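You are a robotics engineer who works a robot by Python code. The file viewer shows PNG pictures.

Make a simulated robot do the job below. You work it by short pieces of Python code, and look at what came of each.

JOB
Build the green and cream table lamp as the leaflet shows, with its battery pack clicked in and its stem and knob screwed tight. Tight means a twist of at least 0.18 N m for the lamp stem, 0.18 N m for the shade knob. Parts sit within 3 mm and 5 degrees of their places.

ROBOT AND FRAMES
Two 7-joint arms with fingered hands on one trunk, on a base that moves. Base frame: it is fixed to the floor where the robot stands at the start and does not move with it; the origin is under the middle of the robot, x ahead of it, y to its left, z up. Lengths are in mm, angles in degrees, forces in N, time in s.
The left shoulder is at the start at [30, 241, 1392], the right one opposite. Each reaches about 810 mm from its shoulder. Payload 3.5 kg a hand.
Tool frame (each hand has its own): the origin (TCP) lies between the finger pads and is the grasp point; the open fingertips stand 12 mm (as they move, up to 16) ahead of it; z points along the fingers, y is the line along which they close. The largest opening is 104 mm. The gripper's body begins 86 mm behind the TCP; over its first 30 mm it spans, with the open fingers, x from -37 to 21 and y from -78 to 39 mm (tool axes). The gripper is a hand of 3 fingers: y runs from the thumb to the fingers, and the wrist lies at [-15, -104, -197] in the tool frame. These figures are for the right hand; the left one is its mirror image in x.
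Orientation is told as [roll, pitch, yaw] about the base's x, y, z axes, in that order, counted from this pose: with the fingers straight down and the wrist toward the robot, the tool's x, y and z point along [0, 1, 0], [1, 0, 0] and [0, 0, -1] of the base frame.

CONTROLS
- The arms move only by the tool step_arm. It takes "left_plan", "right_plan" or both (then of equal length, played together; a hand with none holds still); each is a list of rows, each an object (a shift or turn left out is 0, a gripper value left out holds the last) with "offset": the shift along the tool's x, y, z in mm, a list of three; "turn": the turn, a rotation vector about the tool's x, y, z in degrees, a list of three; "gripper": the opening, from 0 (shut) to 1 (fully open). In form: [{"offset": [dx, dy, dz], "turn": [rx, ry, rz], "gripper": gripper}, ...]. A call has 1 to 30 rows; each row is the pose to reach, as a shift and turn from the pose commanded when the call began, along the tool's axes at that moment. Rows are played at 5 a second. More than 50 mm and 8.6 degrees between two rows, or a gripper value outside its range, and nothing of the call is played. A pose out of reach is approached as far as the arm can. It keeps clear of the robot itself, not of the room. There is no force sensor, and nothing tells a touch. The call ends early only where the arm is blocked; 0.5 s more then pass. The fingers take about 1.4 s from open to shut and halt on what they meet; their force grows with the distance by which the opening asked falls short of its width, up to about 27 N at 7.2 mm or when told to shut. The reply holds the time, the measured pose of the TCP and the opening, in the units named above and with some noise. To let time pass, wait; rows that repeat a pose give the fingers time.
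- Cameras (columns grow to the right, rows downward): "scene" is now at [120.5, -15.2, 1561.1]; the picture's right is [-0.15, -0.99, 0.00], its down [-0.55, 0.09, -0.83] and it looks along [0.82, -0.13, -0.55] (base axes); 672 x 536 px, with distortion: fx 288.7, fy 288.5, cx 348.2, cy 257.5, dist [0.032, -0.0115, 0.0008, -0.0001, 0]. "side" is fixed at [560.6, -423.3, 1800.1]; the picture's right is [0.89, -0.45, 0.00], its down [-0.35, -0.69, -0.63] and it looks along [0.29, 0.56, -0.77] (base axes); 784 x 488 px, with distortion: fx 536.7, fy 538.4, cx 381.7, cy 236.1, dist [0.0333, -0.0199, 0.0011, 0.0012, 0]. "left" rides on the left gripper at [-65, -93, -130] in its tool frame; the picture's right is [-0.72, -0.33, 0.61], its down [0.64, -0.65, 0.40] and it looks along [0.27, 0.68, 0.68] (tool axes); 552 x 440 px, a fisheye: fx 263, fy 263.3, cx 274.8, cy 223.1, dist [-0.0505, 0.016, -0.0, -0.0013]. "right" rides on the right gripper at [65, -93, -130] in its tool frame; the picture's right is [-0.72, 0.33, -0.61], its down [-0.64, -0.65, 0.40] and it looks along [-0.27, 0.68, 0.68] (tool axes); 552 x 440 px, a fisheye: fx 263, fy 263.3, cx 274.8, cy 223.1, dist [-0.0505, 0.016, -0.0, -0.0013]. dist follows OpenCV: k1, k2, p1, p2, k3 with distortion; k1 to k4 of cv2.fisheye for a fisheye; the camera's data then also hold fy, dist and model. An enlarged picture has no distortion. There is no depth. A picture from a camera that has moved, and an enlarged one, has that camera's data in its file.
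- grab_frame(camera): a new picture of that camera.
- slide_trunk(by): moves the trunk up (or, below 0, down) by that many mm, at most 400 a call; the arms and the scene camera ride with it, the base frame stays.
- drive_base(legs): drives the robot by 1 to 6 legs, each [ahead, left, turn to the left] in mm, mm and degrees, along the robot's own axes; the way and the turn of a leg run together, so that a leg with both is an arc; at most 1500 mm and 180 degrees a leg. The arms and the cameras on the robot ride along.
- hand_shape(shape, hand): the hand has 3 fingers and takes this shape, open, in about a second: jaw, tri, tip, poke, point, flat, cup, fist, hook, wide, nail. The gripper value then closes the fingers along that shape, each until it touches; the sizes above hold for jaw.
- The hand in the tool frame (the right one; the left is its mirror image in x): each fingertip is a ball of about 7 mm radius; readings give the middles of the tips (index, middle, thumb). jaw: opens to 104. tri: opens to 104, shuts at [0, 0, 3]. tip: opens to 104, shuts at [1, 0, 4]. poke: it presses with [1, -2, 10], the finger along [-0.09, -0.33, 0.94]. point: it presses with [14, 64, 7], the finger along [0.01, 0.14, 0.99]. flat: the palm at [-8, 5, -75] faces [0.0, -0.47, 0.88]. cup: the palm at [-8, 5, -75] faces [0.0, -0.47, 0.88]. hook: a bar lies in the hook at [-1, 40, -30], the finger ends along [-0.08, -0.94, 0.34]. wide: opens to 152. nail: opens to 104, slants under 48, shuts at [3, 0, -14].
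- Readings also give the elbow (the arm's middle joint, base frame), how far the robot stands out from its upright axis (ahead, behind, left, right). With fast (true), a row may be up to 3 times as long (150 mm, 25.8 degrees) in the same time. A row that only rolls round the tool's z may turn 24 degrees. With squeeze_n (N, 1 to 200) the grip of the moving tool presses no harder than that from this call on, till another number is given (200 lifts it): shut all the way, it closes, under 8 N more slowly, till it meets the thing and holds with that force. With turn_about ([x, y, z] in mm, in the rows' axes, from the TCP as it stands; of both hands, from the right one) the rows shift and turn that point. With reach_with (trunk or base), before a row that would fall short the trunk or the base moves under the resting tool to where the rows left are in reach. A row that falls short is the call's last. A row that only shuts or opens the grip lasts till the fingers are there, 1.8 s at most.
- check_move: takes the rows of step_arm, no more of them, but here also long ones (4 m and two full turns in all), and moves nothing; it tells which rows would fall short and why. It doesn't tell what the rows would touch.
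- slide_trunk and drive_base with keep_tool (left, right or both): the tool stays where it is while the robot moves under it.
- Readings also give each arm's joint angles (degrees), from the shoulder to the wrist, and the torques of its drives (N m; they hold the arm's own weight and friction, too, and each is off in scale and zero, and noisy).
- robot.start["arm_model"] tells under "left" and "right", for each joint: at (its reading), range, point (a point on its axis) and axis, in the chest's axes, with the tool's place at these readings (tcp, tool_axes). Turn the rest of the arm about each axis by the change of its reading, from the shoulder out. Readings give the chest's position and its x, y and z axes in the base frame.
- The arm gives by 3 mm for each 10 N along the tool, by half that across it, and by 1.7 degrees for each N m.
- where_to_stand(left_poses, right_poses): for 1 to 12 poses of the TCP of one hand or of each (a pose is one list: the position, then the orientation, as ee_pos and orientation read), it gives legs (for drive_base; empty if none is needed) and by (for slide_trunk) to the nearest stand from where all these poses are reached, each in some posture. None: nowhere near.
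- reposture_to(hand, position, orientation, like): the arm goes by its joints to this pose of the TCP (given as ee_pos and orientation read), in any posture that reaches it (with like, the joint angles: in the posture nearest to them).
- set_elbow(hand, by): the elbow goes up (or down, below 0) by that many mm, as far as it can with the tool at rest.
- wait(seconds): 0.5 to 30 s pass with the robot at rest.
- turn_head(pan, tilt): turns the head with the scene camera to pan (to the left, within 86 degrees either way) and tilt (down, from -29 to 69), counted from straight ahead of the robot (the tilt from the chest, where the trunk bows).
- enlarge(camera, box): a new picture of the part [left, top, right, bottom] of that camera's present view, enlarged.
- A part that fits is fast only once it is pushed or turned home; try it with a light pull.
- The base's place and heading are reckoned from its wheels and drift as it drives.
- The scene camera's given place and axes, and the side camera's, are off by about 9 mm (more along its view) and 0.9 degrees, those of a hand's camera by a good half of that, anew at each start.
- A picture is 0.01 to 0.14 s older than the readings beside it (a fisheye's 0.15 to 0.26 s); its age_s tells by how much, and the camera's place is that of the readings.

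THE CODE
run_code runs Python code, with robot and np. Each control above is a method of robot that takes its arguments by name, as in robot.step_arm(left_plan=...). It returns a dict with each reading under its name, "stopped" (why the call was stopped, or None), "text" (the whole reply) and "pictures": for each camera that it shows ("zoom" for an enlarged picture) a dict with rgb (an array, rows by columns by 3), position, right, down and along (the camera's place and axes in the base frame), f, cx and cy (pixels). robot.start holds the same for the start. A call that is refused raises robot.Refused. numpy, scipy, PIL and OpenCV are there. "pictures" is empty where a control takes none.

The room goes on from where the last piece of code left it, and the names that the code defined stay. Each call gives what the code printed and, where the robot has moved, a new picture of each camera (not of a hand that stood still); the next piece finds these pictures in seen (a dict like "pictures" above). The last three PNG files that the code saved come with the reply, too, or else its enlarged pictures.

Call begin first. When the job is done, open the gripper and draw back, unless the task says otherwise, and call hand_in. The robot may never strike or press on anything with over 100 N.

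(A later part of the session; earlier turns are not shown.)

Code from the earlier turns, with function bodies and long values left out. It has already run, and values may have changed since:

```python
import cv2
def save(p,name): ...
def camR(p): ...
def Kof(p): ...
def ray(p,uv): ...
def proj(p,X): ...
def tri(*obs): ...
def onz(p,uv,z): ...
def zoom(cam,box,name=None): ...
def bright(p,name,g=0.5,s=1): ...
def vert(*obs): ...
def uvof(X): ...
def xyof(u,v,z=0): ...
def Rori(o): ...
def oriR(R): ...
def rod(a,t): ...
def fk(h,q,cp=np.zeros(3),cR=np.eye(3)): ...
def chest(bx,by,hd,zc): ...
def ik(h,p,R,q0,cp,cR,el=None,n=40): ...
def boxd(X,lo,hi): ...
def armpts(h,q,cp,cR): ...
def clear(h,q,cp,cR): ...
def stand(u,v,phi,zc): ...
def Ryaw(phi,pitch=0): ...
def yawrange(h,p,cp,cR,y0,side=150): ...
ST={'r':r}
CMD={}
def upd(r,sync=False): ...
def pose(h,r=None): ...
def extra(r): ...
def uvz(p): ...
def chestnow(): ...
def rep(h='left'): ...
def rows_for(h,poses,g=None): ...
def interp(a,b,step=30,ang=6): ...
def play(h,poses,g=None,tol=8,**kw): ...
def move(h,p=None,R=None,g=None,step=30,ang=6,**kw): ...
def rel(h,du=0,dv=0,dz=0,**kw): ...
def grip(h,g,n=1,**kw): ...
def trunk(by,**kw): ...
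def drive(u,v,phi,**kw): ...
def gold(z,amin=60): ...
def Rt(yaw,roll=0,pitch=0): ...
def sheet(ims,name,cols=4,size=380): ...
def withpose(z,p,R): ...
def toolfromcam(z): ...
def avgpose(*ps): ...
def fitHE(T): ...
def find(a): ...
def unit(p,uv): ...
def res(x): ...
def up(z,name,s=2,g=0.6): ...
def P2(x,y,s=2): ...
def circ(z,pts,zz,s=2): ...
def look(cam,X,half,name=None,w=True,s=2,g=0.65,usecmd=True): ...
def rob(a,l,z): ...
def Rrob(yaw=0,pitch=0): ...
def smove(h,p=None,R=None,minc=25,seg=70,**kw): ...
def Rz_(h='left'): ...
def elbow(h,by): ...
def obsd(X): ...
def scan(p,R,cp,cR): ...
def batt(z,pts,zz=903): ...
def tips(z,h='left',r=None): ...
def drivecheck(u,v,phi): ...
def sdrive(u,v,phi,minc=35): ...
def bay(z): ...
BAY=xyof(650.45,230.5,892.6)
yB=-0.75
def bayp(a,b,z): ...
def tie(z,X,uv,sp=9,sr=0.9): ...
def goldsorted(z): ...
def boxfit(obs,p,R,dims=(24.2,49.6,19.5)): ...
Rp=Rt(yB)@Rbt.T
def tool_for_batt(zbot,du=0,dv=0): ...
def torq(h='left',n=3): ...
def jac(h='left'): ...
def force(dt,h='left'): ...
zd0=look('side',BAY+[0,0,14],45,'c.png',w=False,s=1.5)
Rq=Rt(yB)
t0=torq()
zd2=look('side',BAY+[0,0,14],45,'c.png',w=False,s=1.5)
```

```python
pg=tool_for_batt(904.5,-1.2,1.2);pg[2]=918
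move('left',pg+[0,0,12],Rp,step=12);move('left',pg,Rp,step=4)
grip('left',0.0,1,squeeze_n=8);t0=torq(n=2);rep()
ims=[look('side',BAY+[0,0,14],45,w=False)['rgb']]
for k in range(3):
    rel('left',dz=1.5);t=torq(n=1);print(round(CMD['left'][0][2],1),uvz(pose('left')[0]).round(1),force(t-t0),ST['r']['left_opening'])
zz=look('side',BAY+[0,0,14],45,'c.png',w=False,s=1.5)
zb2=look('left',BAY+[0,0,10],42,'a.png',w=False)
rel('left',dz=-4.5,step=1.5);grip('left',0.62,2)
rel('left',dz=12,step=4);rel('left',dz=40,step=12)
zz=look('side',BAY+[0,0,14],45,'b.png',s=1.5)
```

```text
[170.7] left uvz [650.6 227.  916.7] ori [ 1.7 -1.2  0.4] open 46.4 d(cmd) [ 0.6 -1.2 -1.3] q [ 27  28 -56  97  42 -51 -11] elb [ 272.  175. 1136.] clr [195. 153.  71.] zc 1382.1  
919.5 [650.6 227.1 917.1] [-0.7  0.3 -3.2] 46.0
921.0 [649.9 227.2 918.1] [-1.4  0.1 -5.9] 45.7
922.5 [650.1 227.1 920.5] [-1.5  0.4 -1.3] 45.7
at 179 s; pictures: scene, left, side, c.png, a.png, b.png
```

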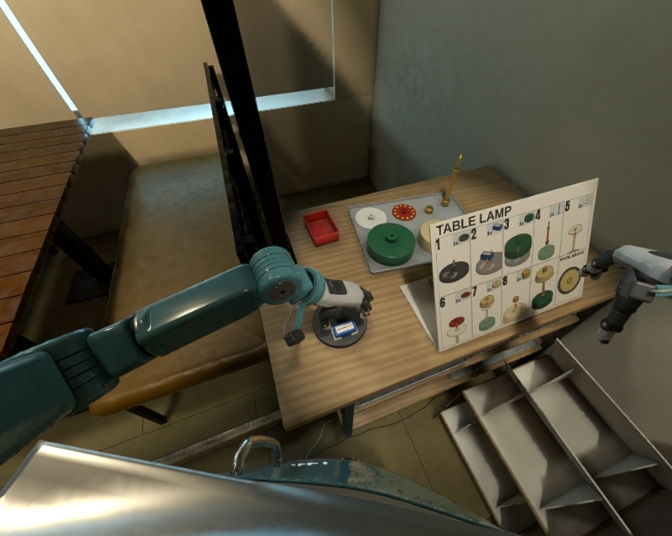

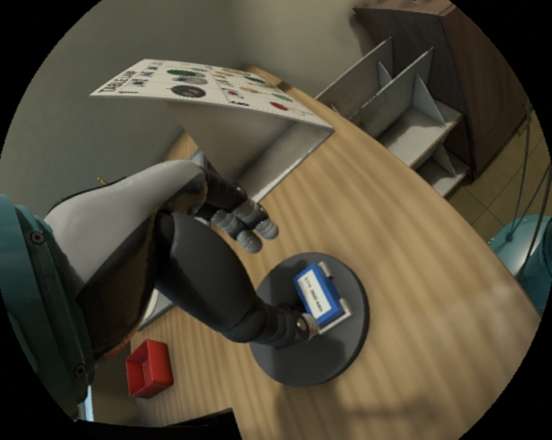

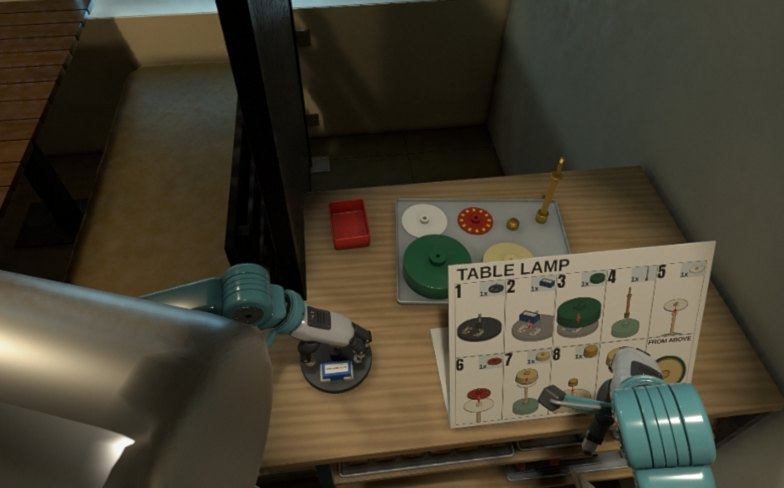

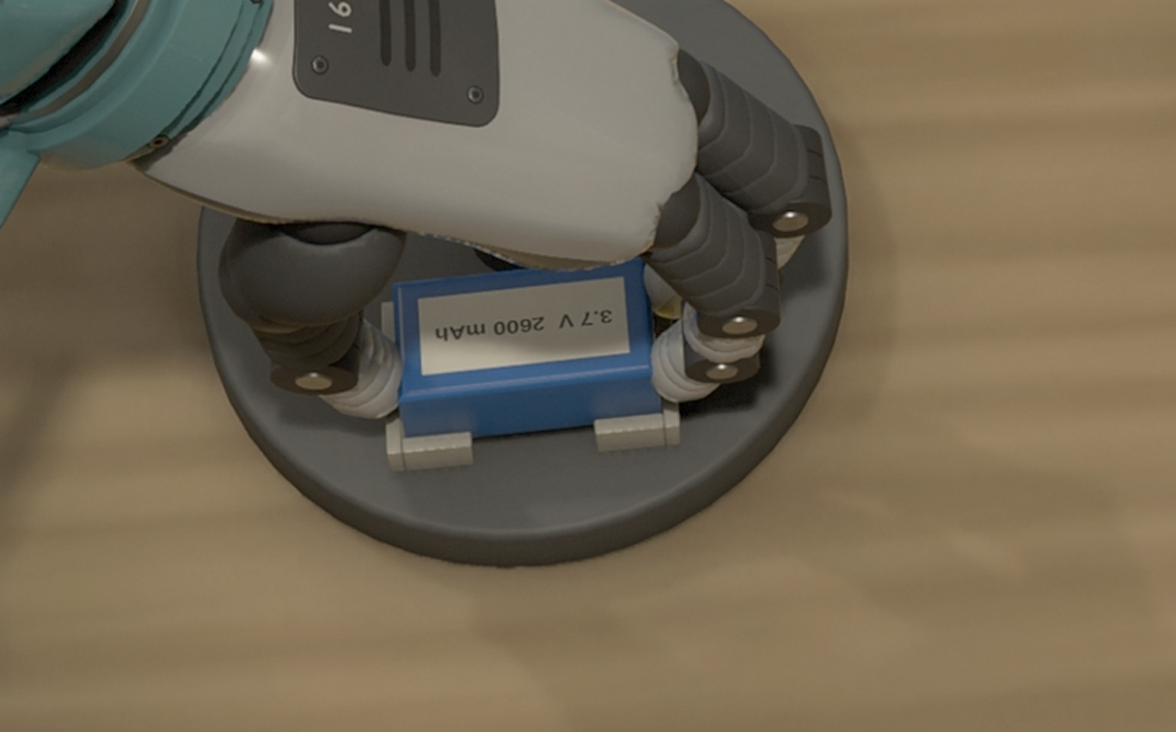

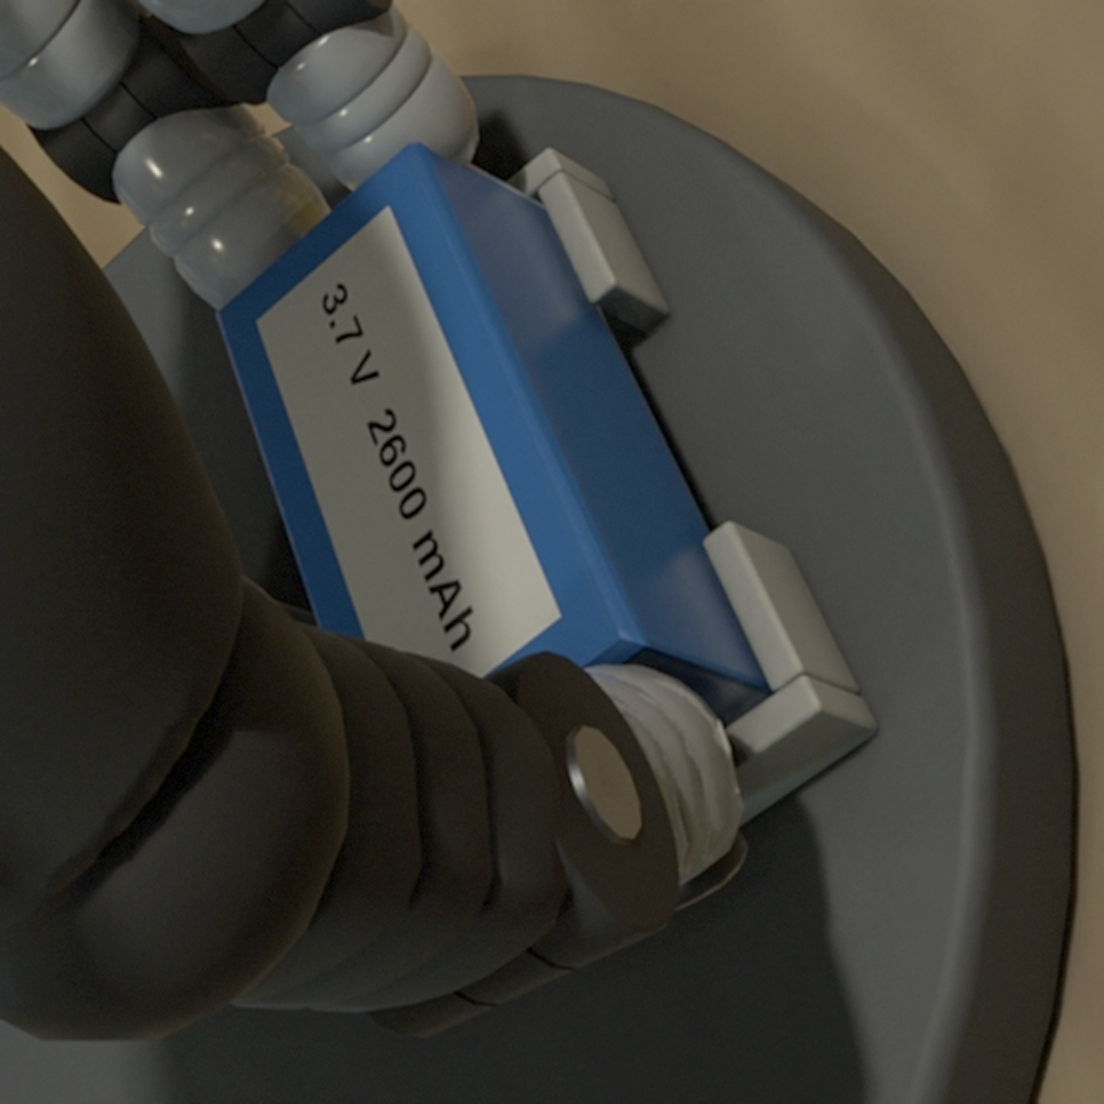

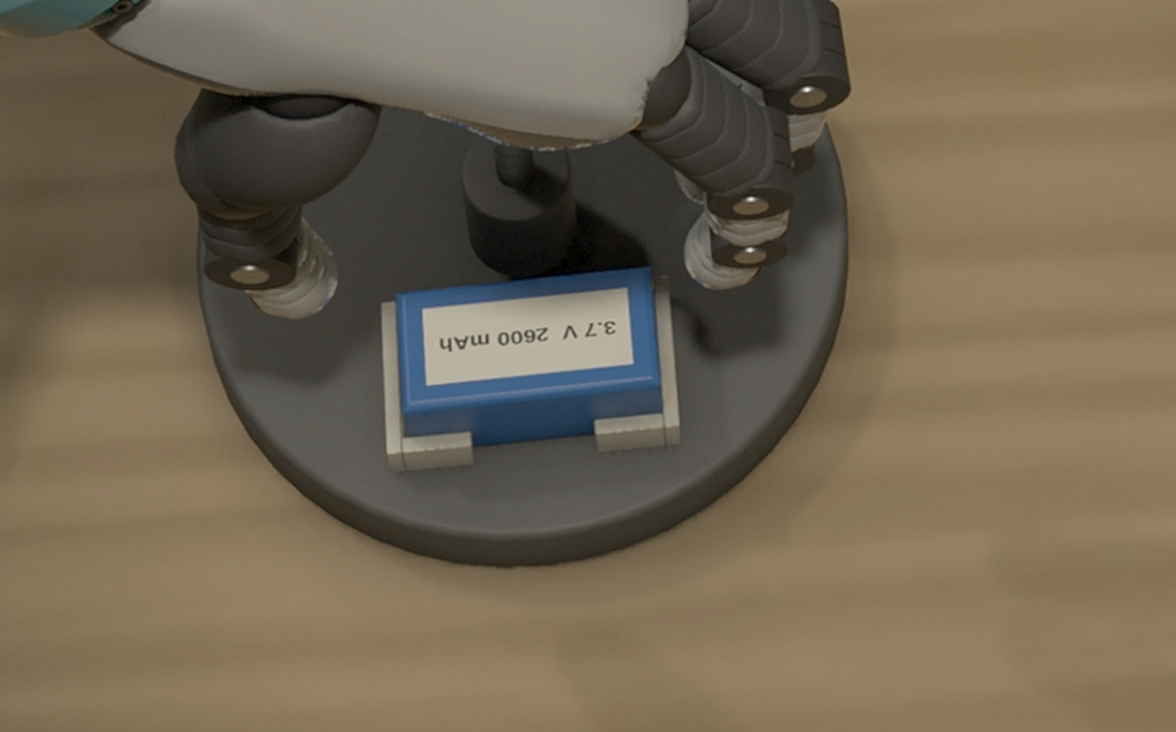

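```python
def shift(a,b,box):
    x0,y0,x1,y1=box;g=lambda z:cv2.cvtColor(z['rgb'],cv2.COLOR_RGB2GRAY).astype(np.float32)
    W=np.array([[1,0,x0],[0,1,y0]],np.float32)
    cc,W=cv2.findTransformECC(g(a)[y0:y1,x0:x1],g(b),W,cv2.MOTION_TRANSLATION,(3,100,1e-5),None,3);return (W[:,2]-[x0,y0]).round(2)
bx=(272,240,312,282)
grip('left',0.0,1,squeeze_n=200)
move('left',BAY*[1,1,0]-Rq@[1.7,2,0]+[0,0,944],Rq,step=10)
rel('left',dz=-10,step=4);t0=torq(n=2)
for k in range(16):
    rel('left',dz=-1.5,tol=22);t=torq(n=1);f=force(t-t0);zz=look('side',BAY+[0,0,14],45,w=False)
    print(round(CMD['left'][0][2],1),uvz(pose('left')[0]).round(1),f,shift(zd2,zz,bx))
    if f[2]>30: break
move('left',BAY*[1,1,0]-Rq@[1.7,2,0]+[0,0,936],Rq,step=6,tol=20)
rel('left',dz=70,step=15)
zd3=look('side',BAY+[0,0,14],45,'c.png',s=1.5);print('vs clicked',shift(zd2,zd3,bx),'vs loose',shift(zd0,zd3,bx))
```

```text
932.5 [648.8 228.4 931.6] [-0.3 -0.1  0.4] [1.12 2.64]
931.0 [649.5 227.6 929.6] [-0.2 -0.1  0.2] [1.31 2.61]
929.5 [648.4 228.5 929.2] [-0.7 -0.2  3.1] [-0.21  1.83]
928.0 [648.8 228.5 929. ] [-1.1 -0.4  6.2] [-0.22  1.87]
926.5 [649.  228.5 928.8] [-1.  -1.1  8.6] [-0.23  1.91]
925.0 [650.2 229.3 929.6] [-1.3 -1.4 11.8] [-0.2  1.9]
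923.5 [650.5 229.3 929.5] [-2.2 -1.5 14.1] [-0.17  1.89]
922.0 [650.3 228.  929.1] [-2.1 -0.2 15.7] [-0.17  1.9 ]
920.5 [650.5 228.1 929. ] [-2.2 -1.7 17.3] [-0.14  1.92]
919.0 [650.7 228.  928.9] [-3.7 -2.5 21.3] [-0.13  1.88]
917.5 [650.7 227.9 928.9] [-3.7 -1.  23. ] [-0.09  1.89]
916.0 [650.8 228.  928.9] [-5.1 -1.3 27.2] [-0.07  1.89]
914.5 [651.2 227.9 928.5] [-7.2 -3.1 29.7] [0.04 1.93]
913.0 [651.2 227.9 928.5] [-7.3 -1.9 31.4] [0.1 1.9]
vs clicked [0.43 0.11] vs loose [ 1.93 -1.68]
at 201 s; pictures: scene, left, side, c.png
```

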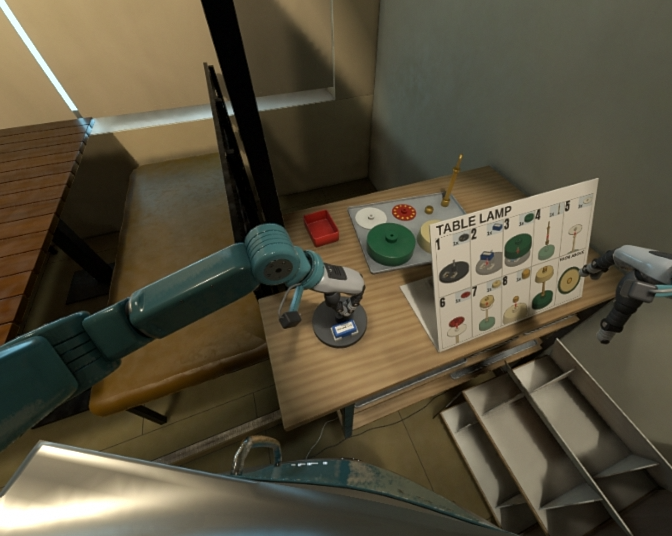

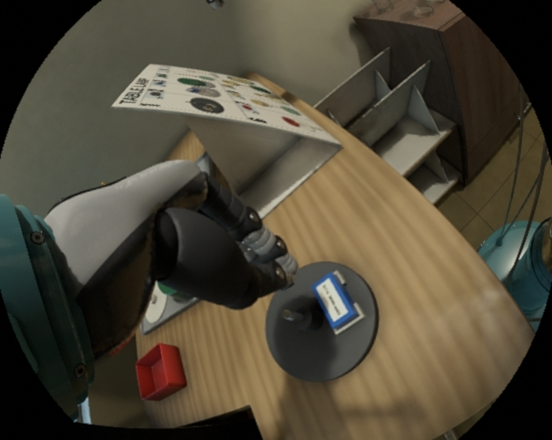

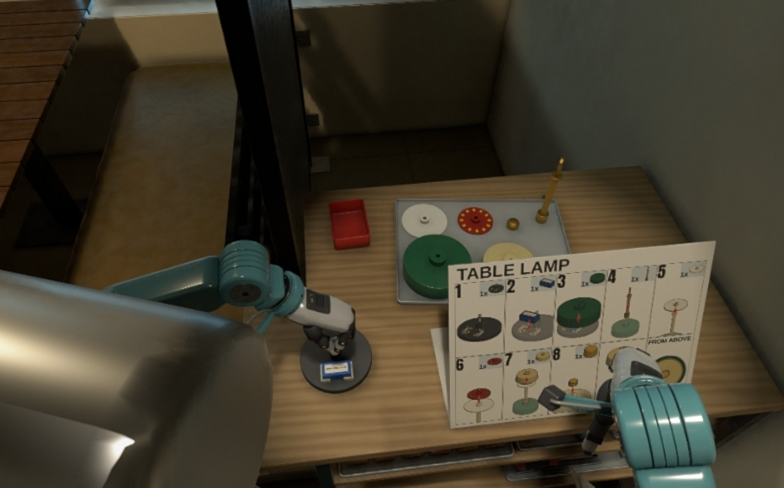

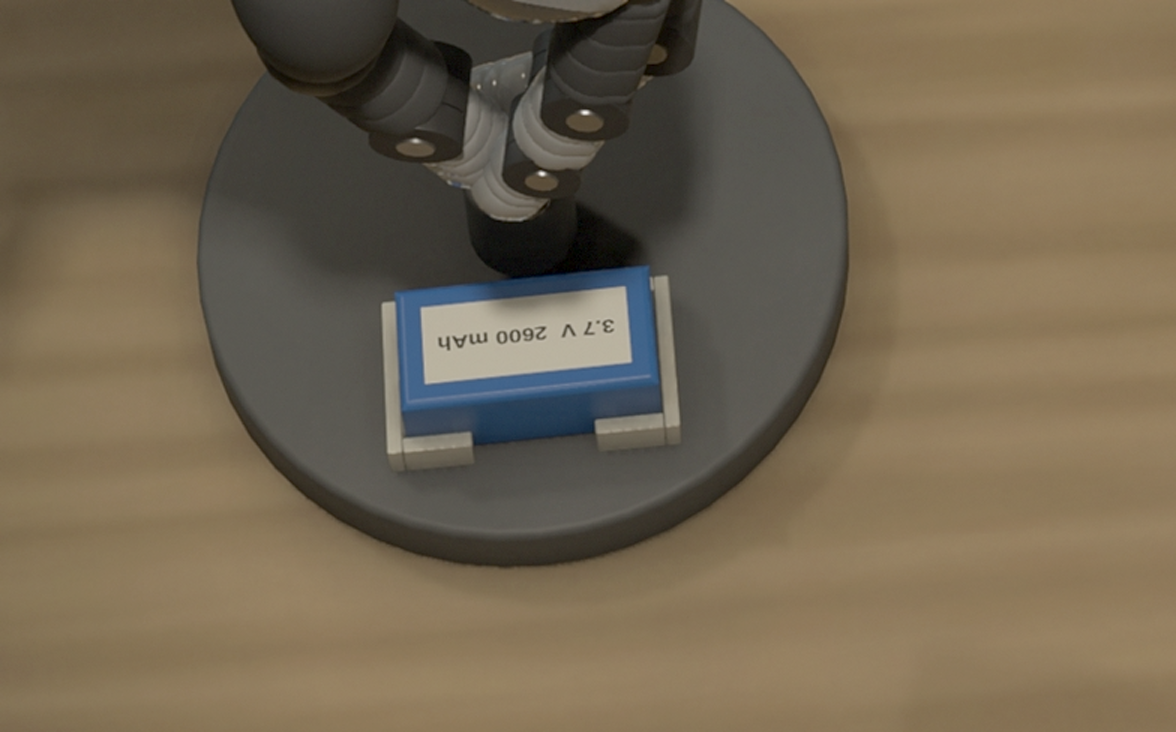

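```python
smove('left',xyof(640,250,1060),Rt(-10))
ims=[]
for sh,gs in [('jaw',[0.33,0.19]),('tri',[0.33,0.19]),('tip',[0.33,0.19]),('nail',[0.33,0.19])]:
    upd(robot.hand_shape(shape=sh,hand='left'))
    for g in gs:
        grip('left',g,1);z=look('scene',CMD['left'][0]+[0,0,25],50);print(sh,g,ST['r']['left_opening'],ST['r']['left_fingertips']);ims.append((255*(z['rgb']/255.)**0.6).astype(np.uint8))
sheet(ims,'a.png',cols=4,size=420)
upd(robot.hand_shape(shape='jaw',hand='left'));rep()
```

```text
jaw 0.33 32.3 [[-5.9, 23.8, 3.4], [9.7, 23.7, 4.6], [0.1, -24.0, 3.0]]
jaw 0.19 19.8 [[-6.3, 18.1, 3.4], [10.9, 17.5, 3.2], [-0.2, -17.1, 2.9]]
tri 0.33 34.0 [[-8.2, 23.5, 4.2], [9.2, 24.0, 3.9], [-0.2, -24.9, 3.3]]
tri 0.19 20.4 [[-8.2, 17.2, 3.5], [9.6, 17.3, 5.2], [0.5, -17.5, 3.6]]
tip 0.33 33.4 [[0.0, 24.3, 2.7], [8.7, -4.0, -47.5], [0.2, -24.5, 2.8]]
tip 0.19 17.5 [[-0.8, 15.4, 3.9], [9.2, -3.7, -47.3], [0.7, -17.4, 3.2]]
nail 0.33 33.7 [[-2.0, 24.2, -13.9], [9.2, -3.7, -47.3], [-1.8, -25.4, -15.0]]
nail 0.19 20.5 [[-2.7, 17.1, -14.1], [9.2, -3.7, -47.3], [-1.7, -16.8, -15.3]]
[222.8] left uvz [ 638.8  249.  1057.6] ori [ 0.  -0.1 -9.6] open 94.3 d(cmd) [-1.2 -1.  -2.4] q [ 42  34 -50 109  63 -71 -16] elb [ 268.  230. 1192.] clr [149. 159. 213.] zc 1381.5
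at 223 s; pictures: scene, left, side, a.png
```

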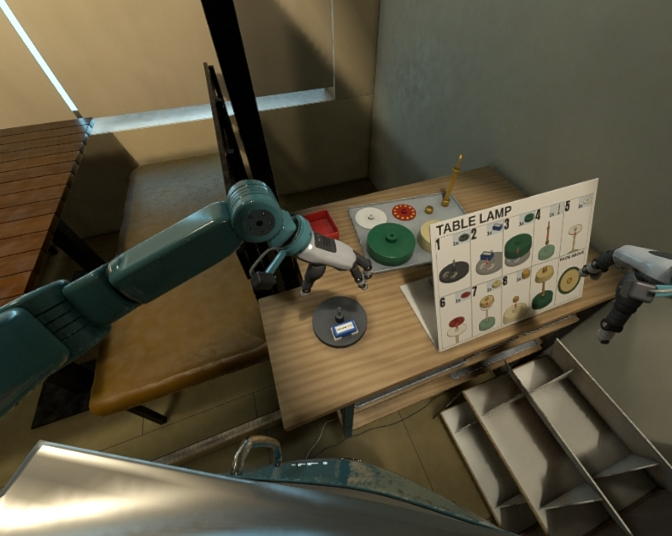

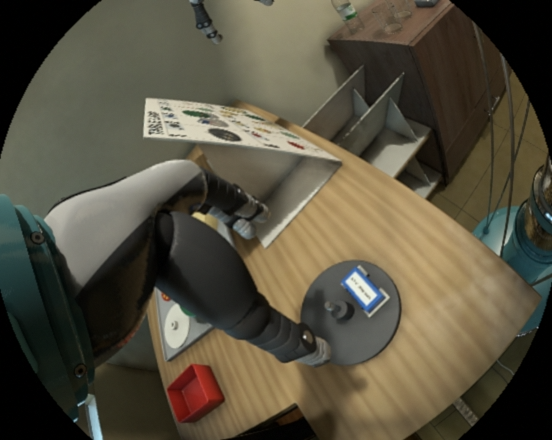

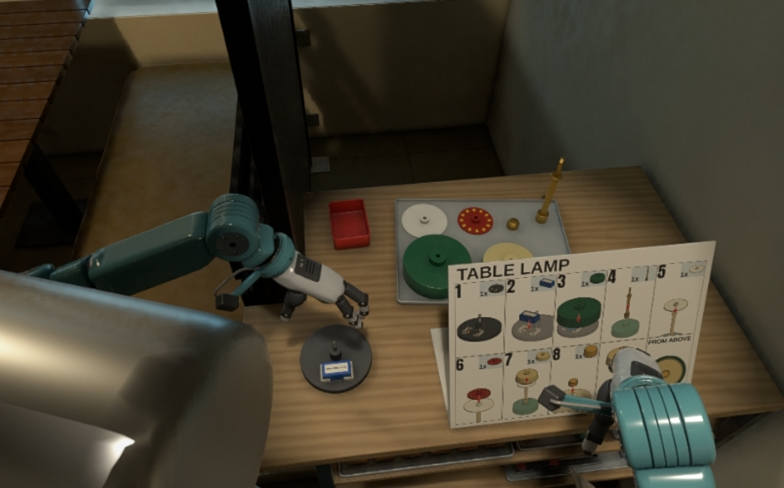

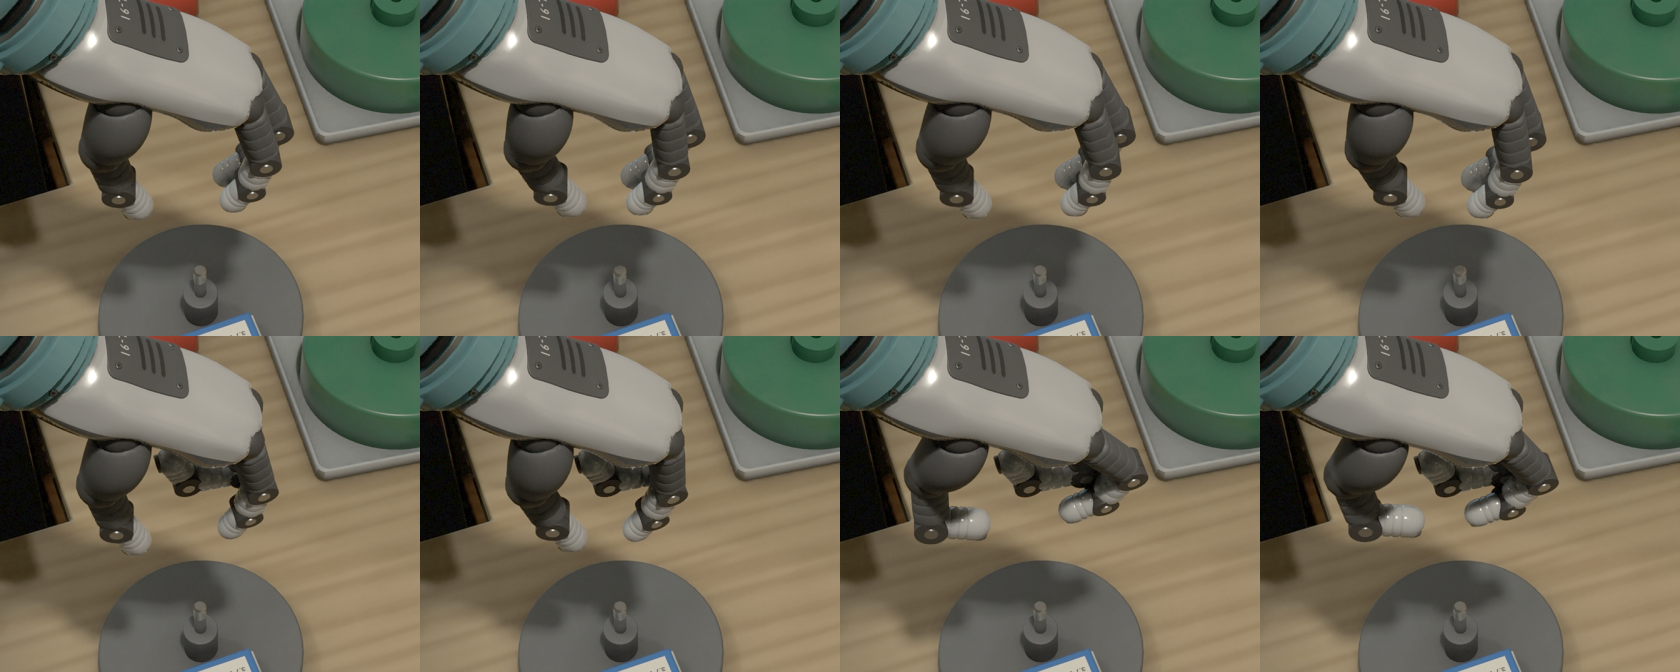

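```python
upd(robot.hand_shape(shape='tri',hand='left'))
smove('left',xyof(690,310,1100),Rt(30));rep()
trunk(-50)
drive(610,-145,45,keep_tool='left');rep();rep('right')
smove('left',xyof(800,420,1040),Rt(30))
smove('left',xyof(850,450,1010),Rt(30));rep()
zg=look('left',xyof(866,439,925),85,'a.png')
```

```text
[227.1] left uvz [ 691.2  309.5 1098.7] ori [-0.1  0.1 30.4] open 101.8 d(cmd) [ 1.2 -0.5 -1.3] q [ 47  22 -48 104  35 -82  24] elb [ 336.  238. 1195.] clr [157. 110. 252.] zc 1381.4  ["left joints allow a turn about the tool's z of: [120.0, -60.0]"]
trunk [430.7, -308.9, 1332.3] None []
base [ 605.44 -142.39] 44.9 None []
[231.4] left uvz [ 689.6  309.6 1048.1] ori [-0.1  0.2 30.2] open 101.8 d(cmd) [0. 0. 0.] q [  9  56 -13 137  43 -79  31] elb [ 328.  256. 1160.] clr [157. 110. 202.] zc 1331.0  
[231.4] right uvz [1125.8  -94.5 1087.1] ori [ 0.2  0.  34.9] open 103.8 d(cmd) [0. 0. 0.] q [  12   45   -1  135   34 -100   38] elb [1005. -392. 1124.] clr [698. 290. 301.] zc 1331.0  
[236.0] left uvz [ 850.2  450.5 1010.8] ori [-0.1  0.1 30.2] open 101.8 d(cmd) [0.2 0.5 0.8] q [ 44  30 -31  82  39 -70   8] elb [ 505.  289. 1151.] clr [ 91.  52. 165.] zc 1331.0  ["left joints allow a turn about the tool's z of: [60.0, -110.0]"]
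at 237 s; pictures: scene, right, left, side, a.png
```

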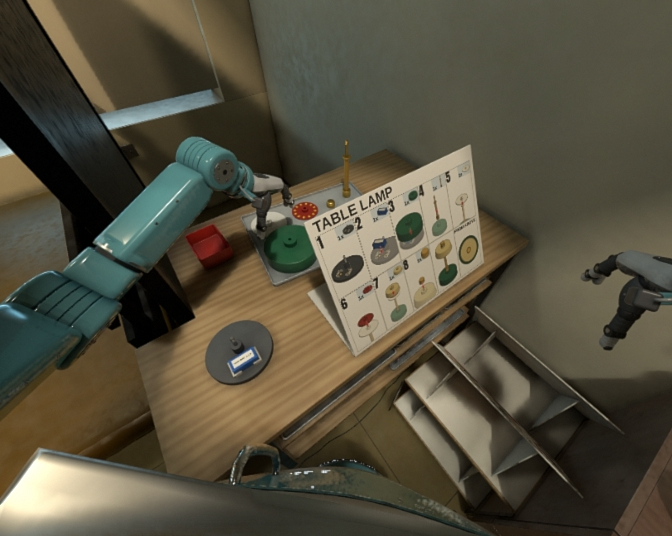

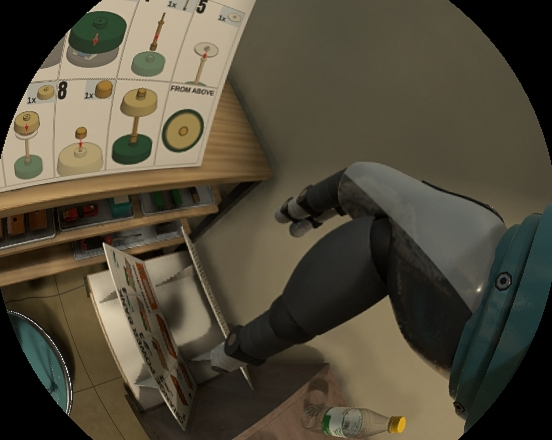

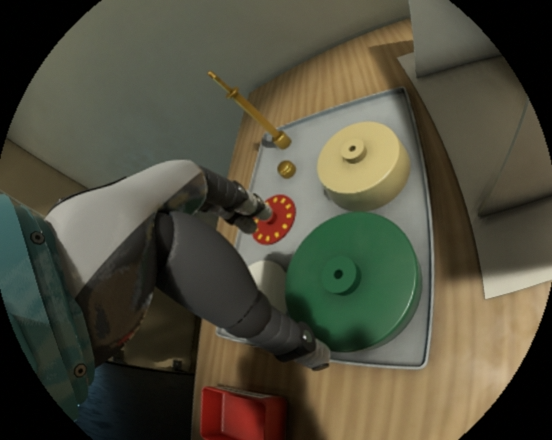

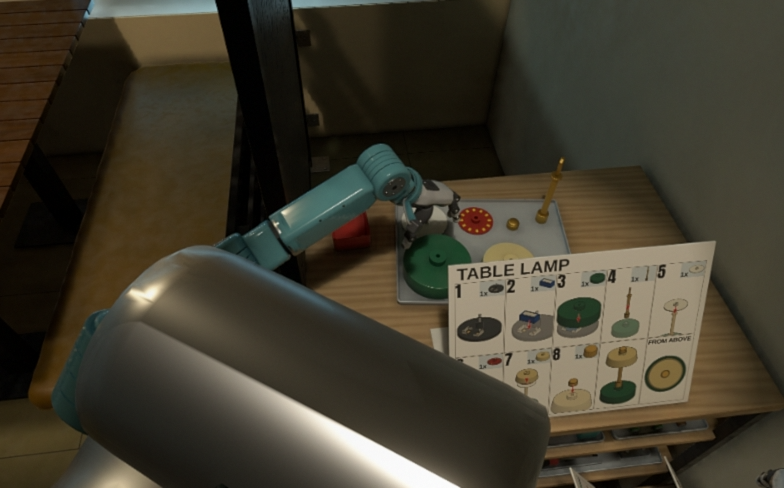

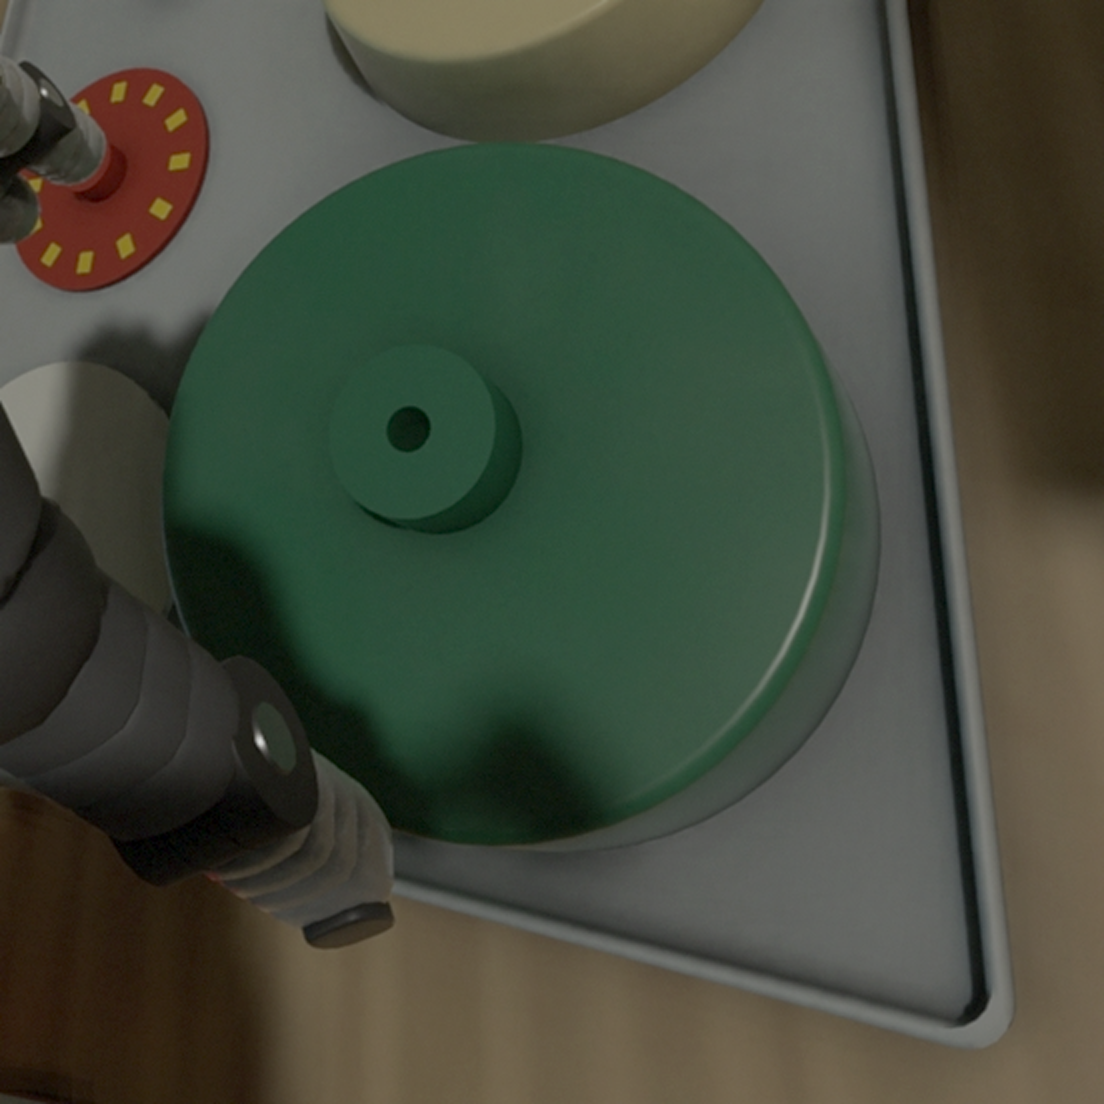

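```python
gc=onz(zg,P2(409,429),935);print(uvz(gc))
def ringpt(z,uv,c,r=None,zz=None):
    # ray vs vertical cylinder radius r about c -> heights ; or radius at height zz
    o,d=ray(z,uv)
    if zz is not None: return np.linalg.norm((onz(z,uv,zz)-c)[:2])
    a=d[:2]@d[:2];b=2*(o-c)[:2]@d[:2];cc=(o-c)[:2]@(o-c)[:2]-r*r;D=b*b-4*a*cc
    return [round((o+d*(-b+s*np.sqrt(max(D,0)))/2/a)[2],1) for s in(-1,1)]
print('hub base z',ringpt(zg,P2(521,450),gc,17.05),ringpt(zg,P2(495,510),gc,17.05))
for zz in [915,918,921]: print(zz,circ(zg,[(163,490),(520,143),(300,215),(750,245),(846,490),(750,735),(460,844)],zz))
print('bottom',circ(zg,[(880,530),(860,650),(790,765),(680,833),(865,440)],883.5))
Rg=Rt(15)
smove('left',gc*[1,1,0]+[0,0,985],Rg);grip('left',0.52,1);rep()
zg2=look('left',gc,60,'a.png')
def touch(h,maxd,step=1.0,F=2.5,t0=None,verbose=True):
    t0=torq(h,1) if t0 is None else t0
    for k in range(int(maxd/step)):
        rel(h,dz=-step,tol=20);f=force(torq(h,1)-t0,h)
        if verbose: print('  ',round(CMD[h][0][2],1),uvz(pose(h)[0]).round(1),f)
        if f[2]>F: return True
    return False
```

```text
[868.09 440.16 935.  ]
hub base z [np.float64(922.4), np.float64(859.3)] [np.float64(921.7), np.float64(848.6)]
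915 (array([869.09, 441.68]), np.float64(141.18), np.float64(0.22))
918 (array([868.18, 440.44]), np.float64(139.3), np.float64(0.22))
921 (array([867.27, 439.2 ]), np.float64(137.42), np.float64(0.21))
bottom (array([866.72, 439.22]), np.float64(136.98), np.float64(0.15))
[239.0] left uvz [868.1 440.2 983.9] ori [-0.2  0.2 15.1] open 49.2 d(cmd) [ 0.   0.1 -1.1] q [ 47  28 -33  72  50 -65 -12] elb [ 525.  290. 1149.] clr [ 90.  67. 138.] zc 1331.0  ["left joints allow a turn about the tool's z of: [40.0, -120.0]"]
at 240 s; pictures: scene, left, side, a.png
```

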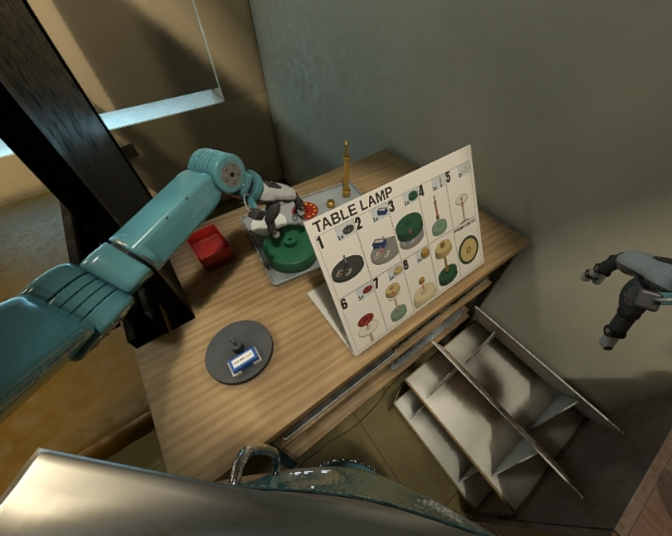

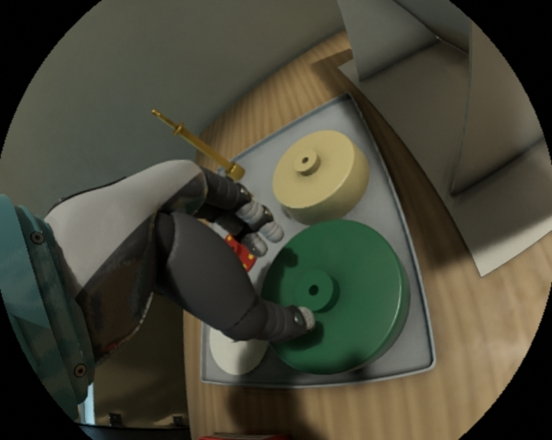

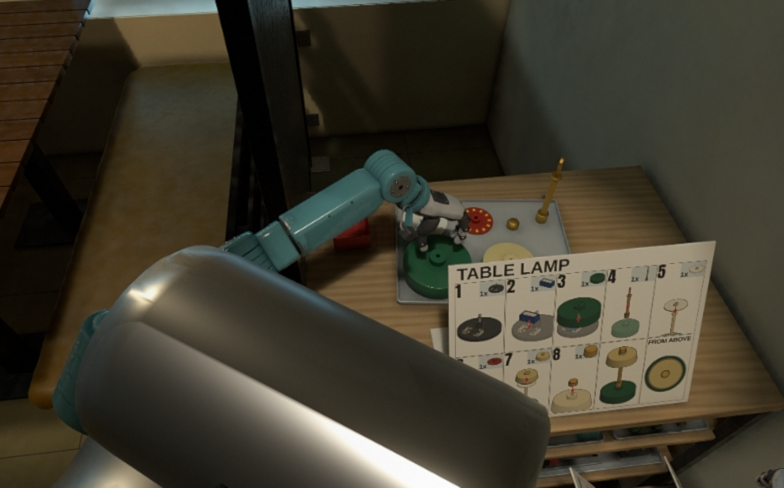

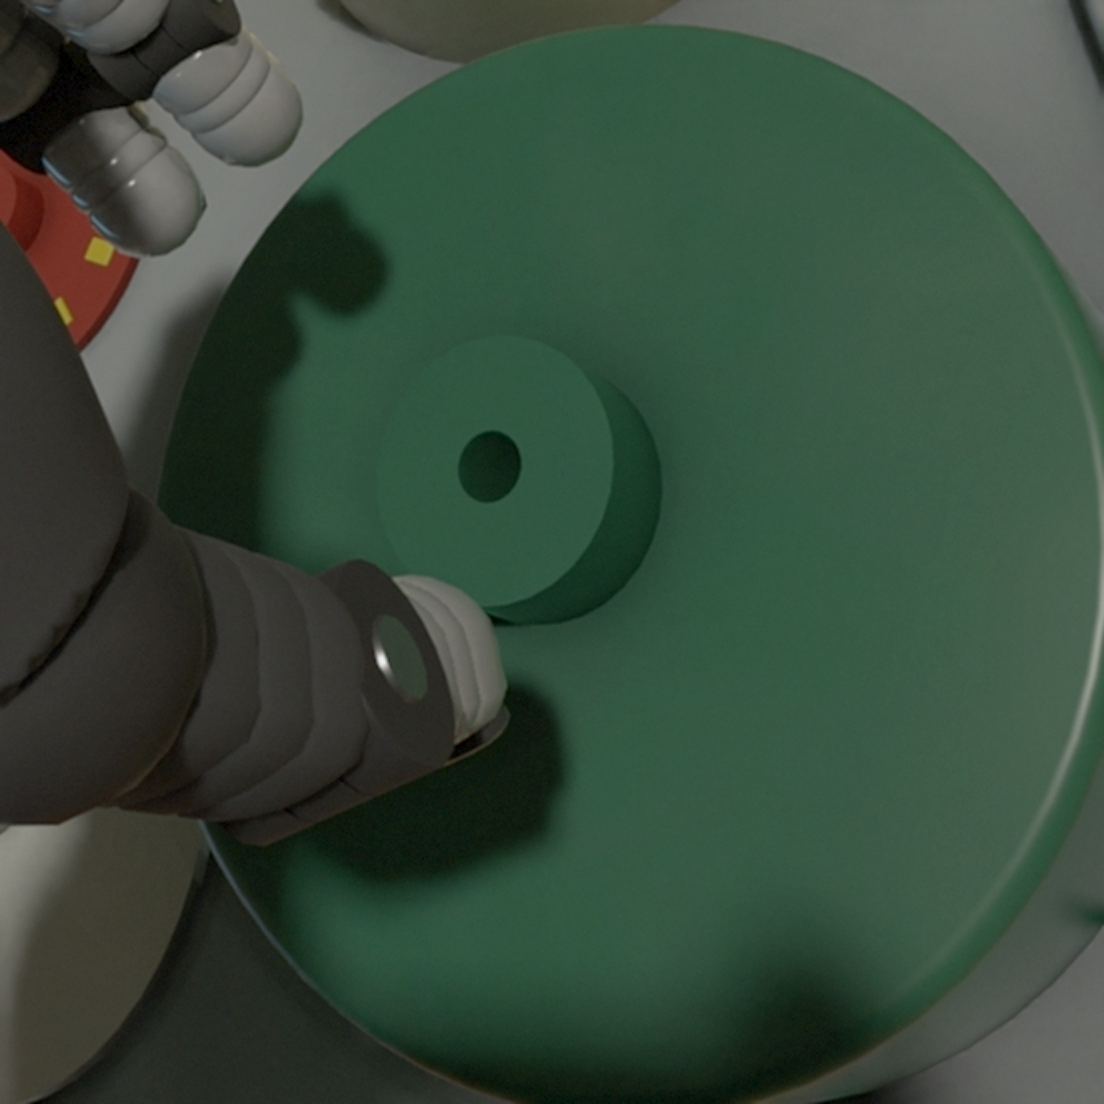

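```python
gc2=onz(zg2,P2(490,466),935);print(uvz(gc2),uvz(tri((zg,P2(409,429)),(zg2,P2(490,466)))[0]))
gc=(gc+2*gc2)/3
pg=gc*[1,1,0]-Rg@[0.4,0.6,0]
smove('left',pg+[0,0,950],Rg,step=12);rel('left',dz=-9,step=3)
touch('left',12);rep();print(ST['r']['left_fingertips'])
```

```text
[868.4  440.66 935.  ] [866.39 438.09 940.03]
   940.0 [865.9 442.4 939. ] [-0.2 -0.1  0.3]
   939.0 [867.4 441.  939.3] [ 0.1 -0.2  0. ]
   938.0 [868.2 441.7 937.4] [-0.4  0.   0.3]
   937.0 [867.6 440.4 936. ] [-0.2 -0.   0.3]
   936.0 [867.6 440.4 936. ] [-0.2 -0.   0.3]
   935.0 [867.5 440.6 935.3] [0.2 0.4 2.1]
   934.0 [868.6 440.9 934.1] [ 0.  -0.3  3.5]
[249.0] left uvz [868.6 440.9 934.1] ori [-0.1 -0.1 15.1] open 53.3 d(cmd) [0.8 0.9 0.1] q [ 44  26 -34  65  50 -58 -17] elb [ 526.  276. 1138.] clr [96. 90. 89.] zc 1331.0  
[[-8.9, 34.4, 3.0], [9.0, 34.2, 3.0], [-0.7, -35.0, 2.0]]
at 249 s; pictures: scene, left, side
```

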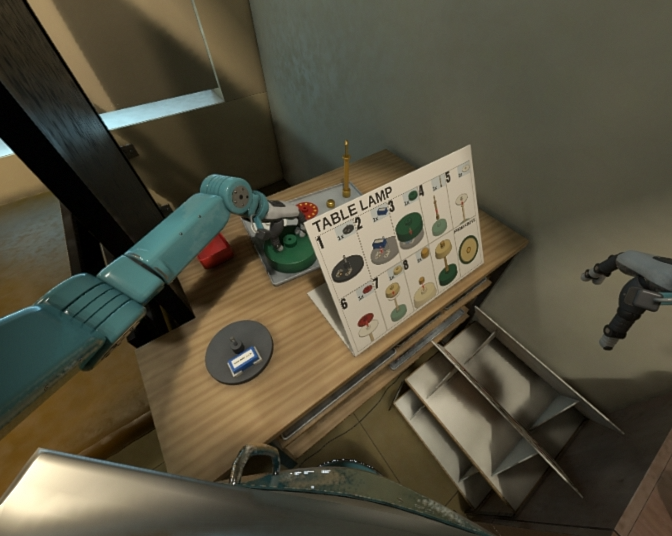

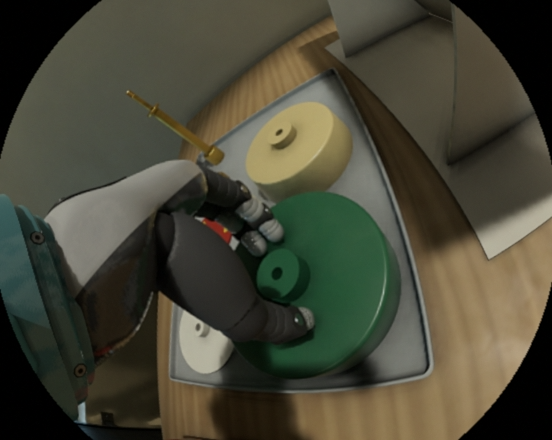

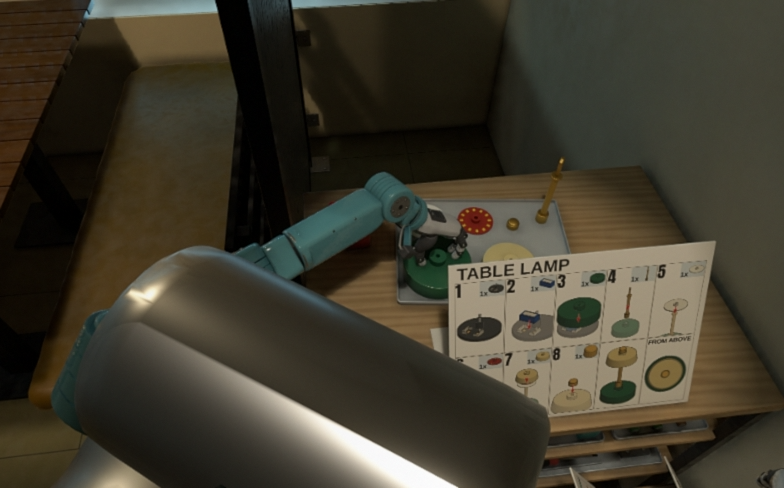

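```python
rel('left',dz=1.7);zg3=look('left',gc,60)
t0=torq(n=1)
grip('left',0.0,1,squeeze_n=20);print(force(torq(n=1)-t0));rep();print(ST['r']['left_fingertips'])
zg4=look('left',gc,60,'a.png')
rel('left',dz=10,step=3);print(force(torq(n=1)-t0));rel('left',dz=25,step=8);rep();print(ST['r']['left_fingertips'])
zg5=look('left',gc+[0,0,35],60,'b.png')
```

```text
[-0.4 -0.4 -0.1]
[252.1] left uvz [868.1 441.  935.9] ori [-0.2  0.1 15.1] open 24.6 d(cmd) [0.3 1.  0.2] q [ 44  26 -34  65  50 -58 -17] elb [ 527.  278. 1138.] clr [95. 91. 89.] zc 1331.0  
[[-8.7, 19.6, 3.3], [8.7, 18.7, 3.6], [0.9, -22.1, 2.3]]
[-0.1 -0.3 -1.8]
[255.4] left uvz [867.7 443.  970.8] ori [-0.2  0.1 15.1] open 23.0 d(cmd) [-0.1  3.   0.1] q [ 46  27 -33  70  50 -63 -14] elb [ 523.  288. 1147.] clr [ 91.  74. 125.] zc 1331.0  ["left joints allow a turn about the tool's z of: [40.0, -120.0]"]
[[-8.7, 19.6, 3.3], [9.0, 18.4, 2.5], [0.2, -20.6, 2.3]]
at 256 s; pictures: scene, left, side, a.png, b.png
```

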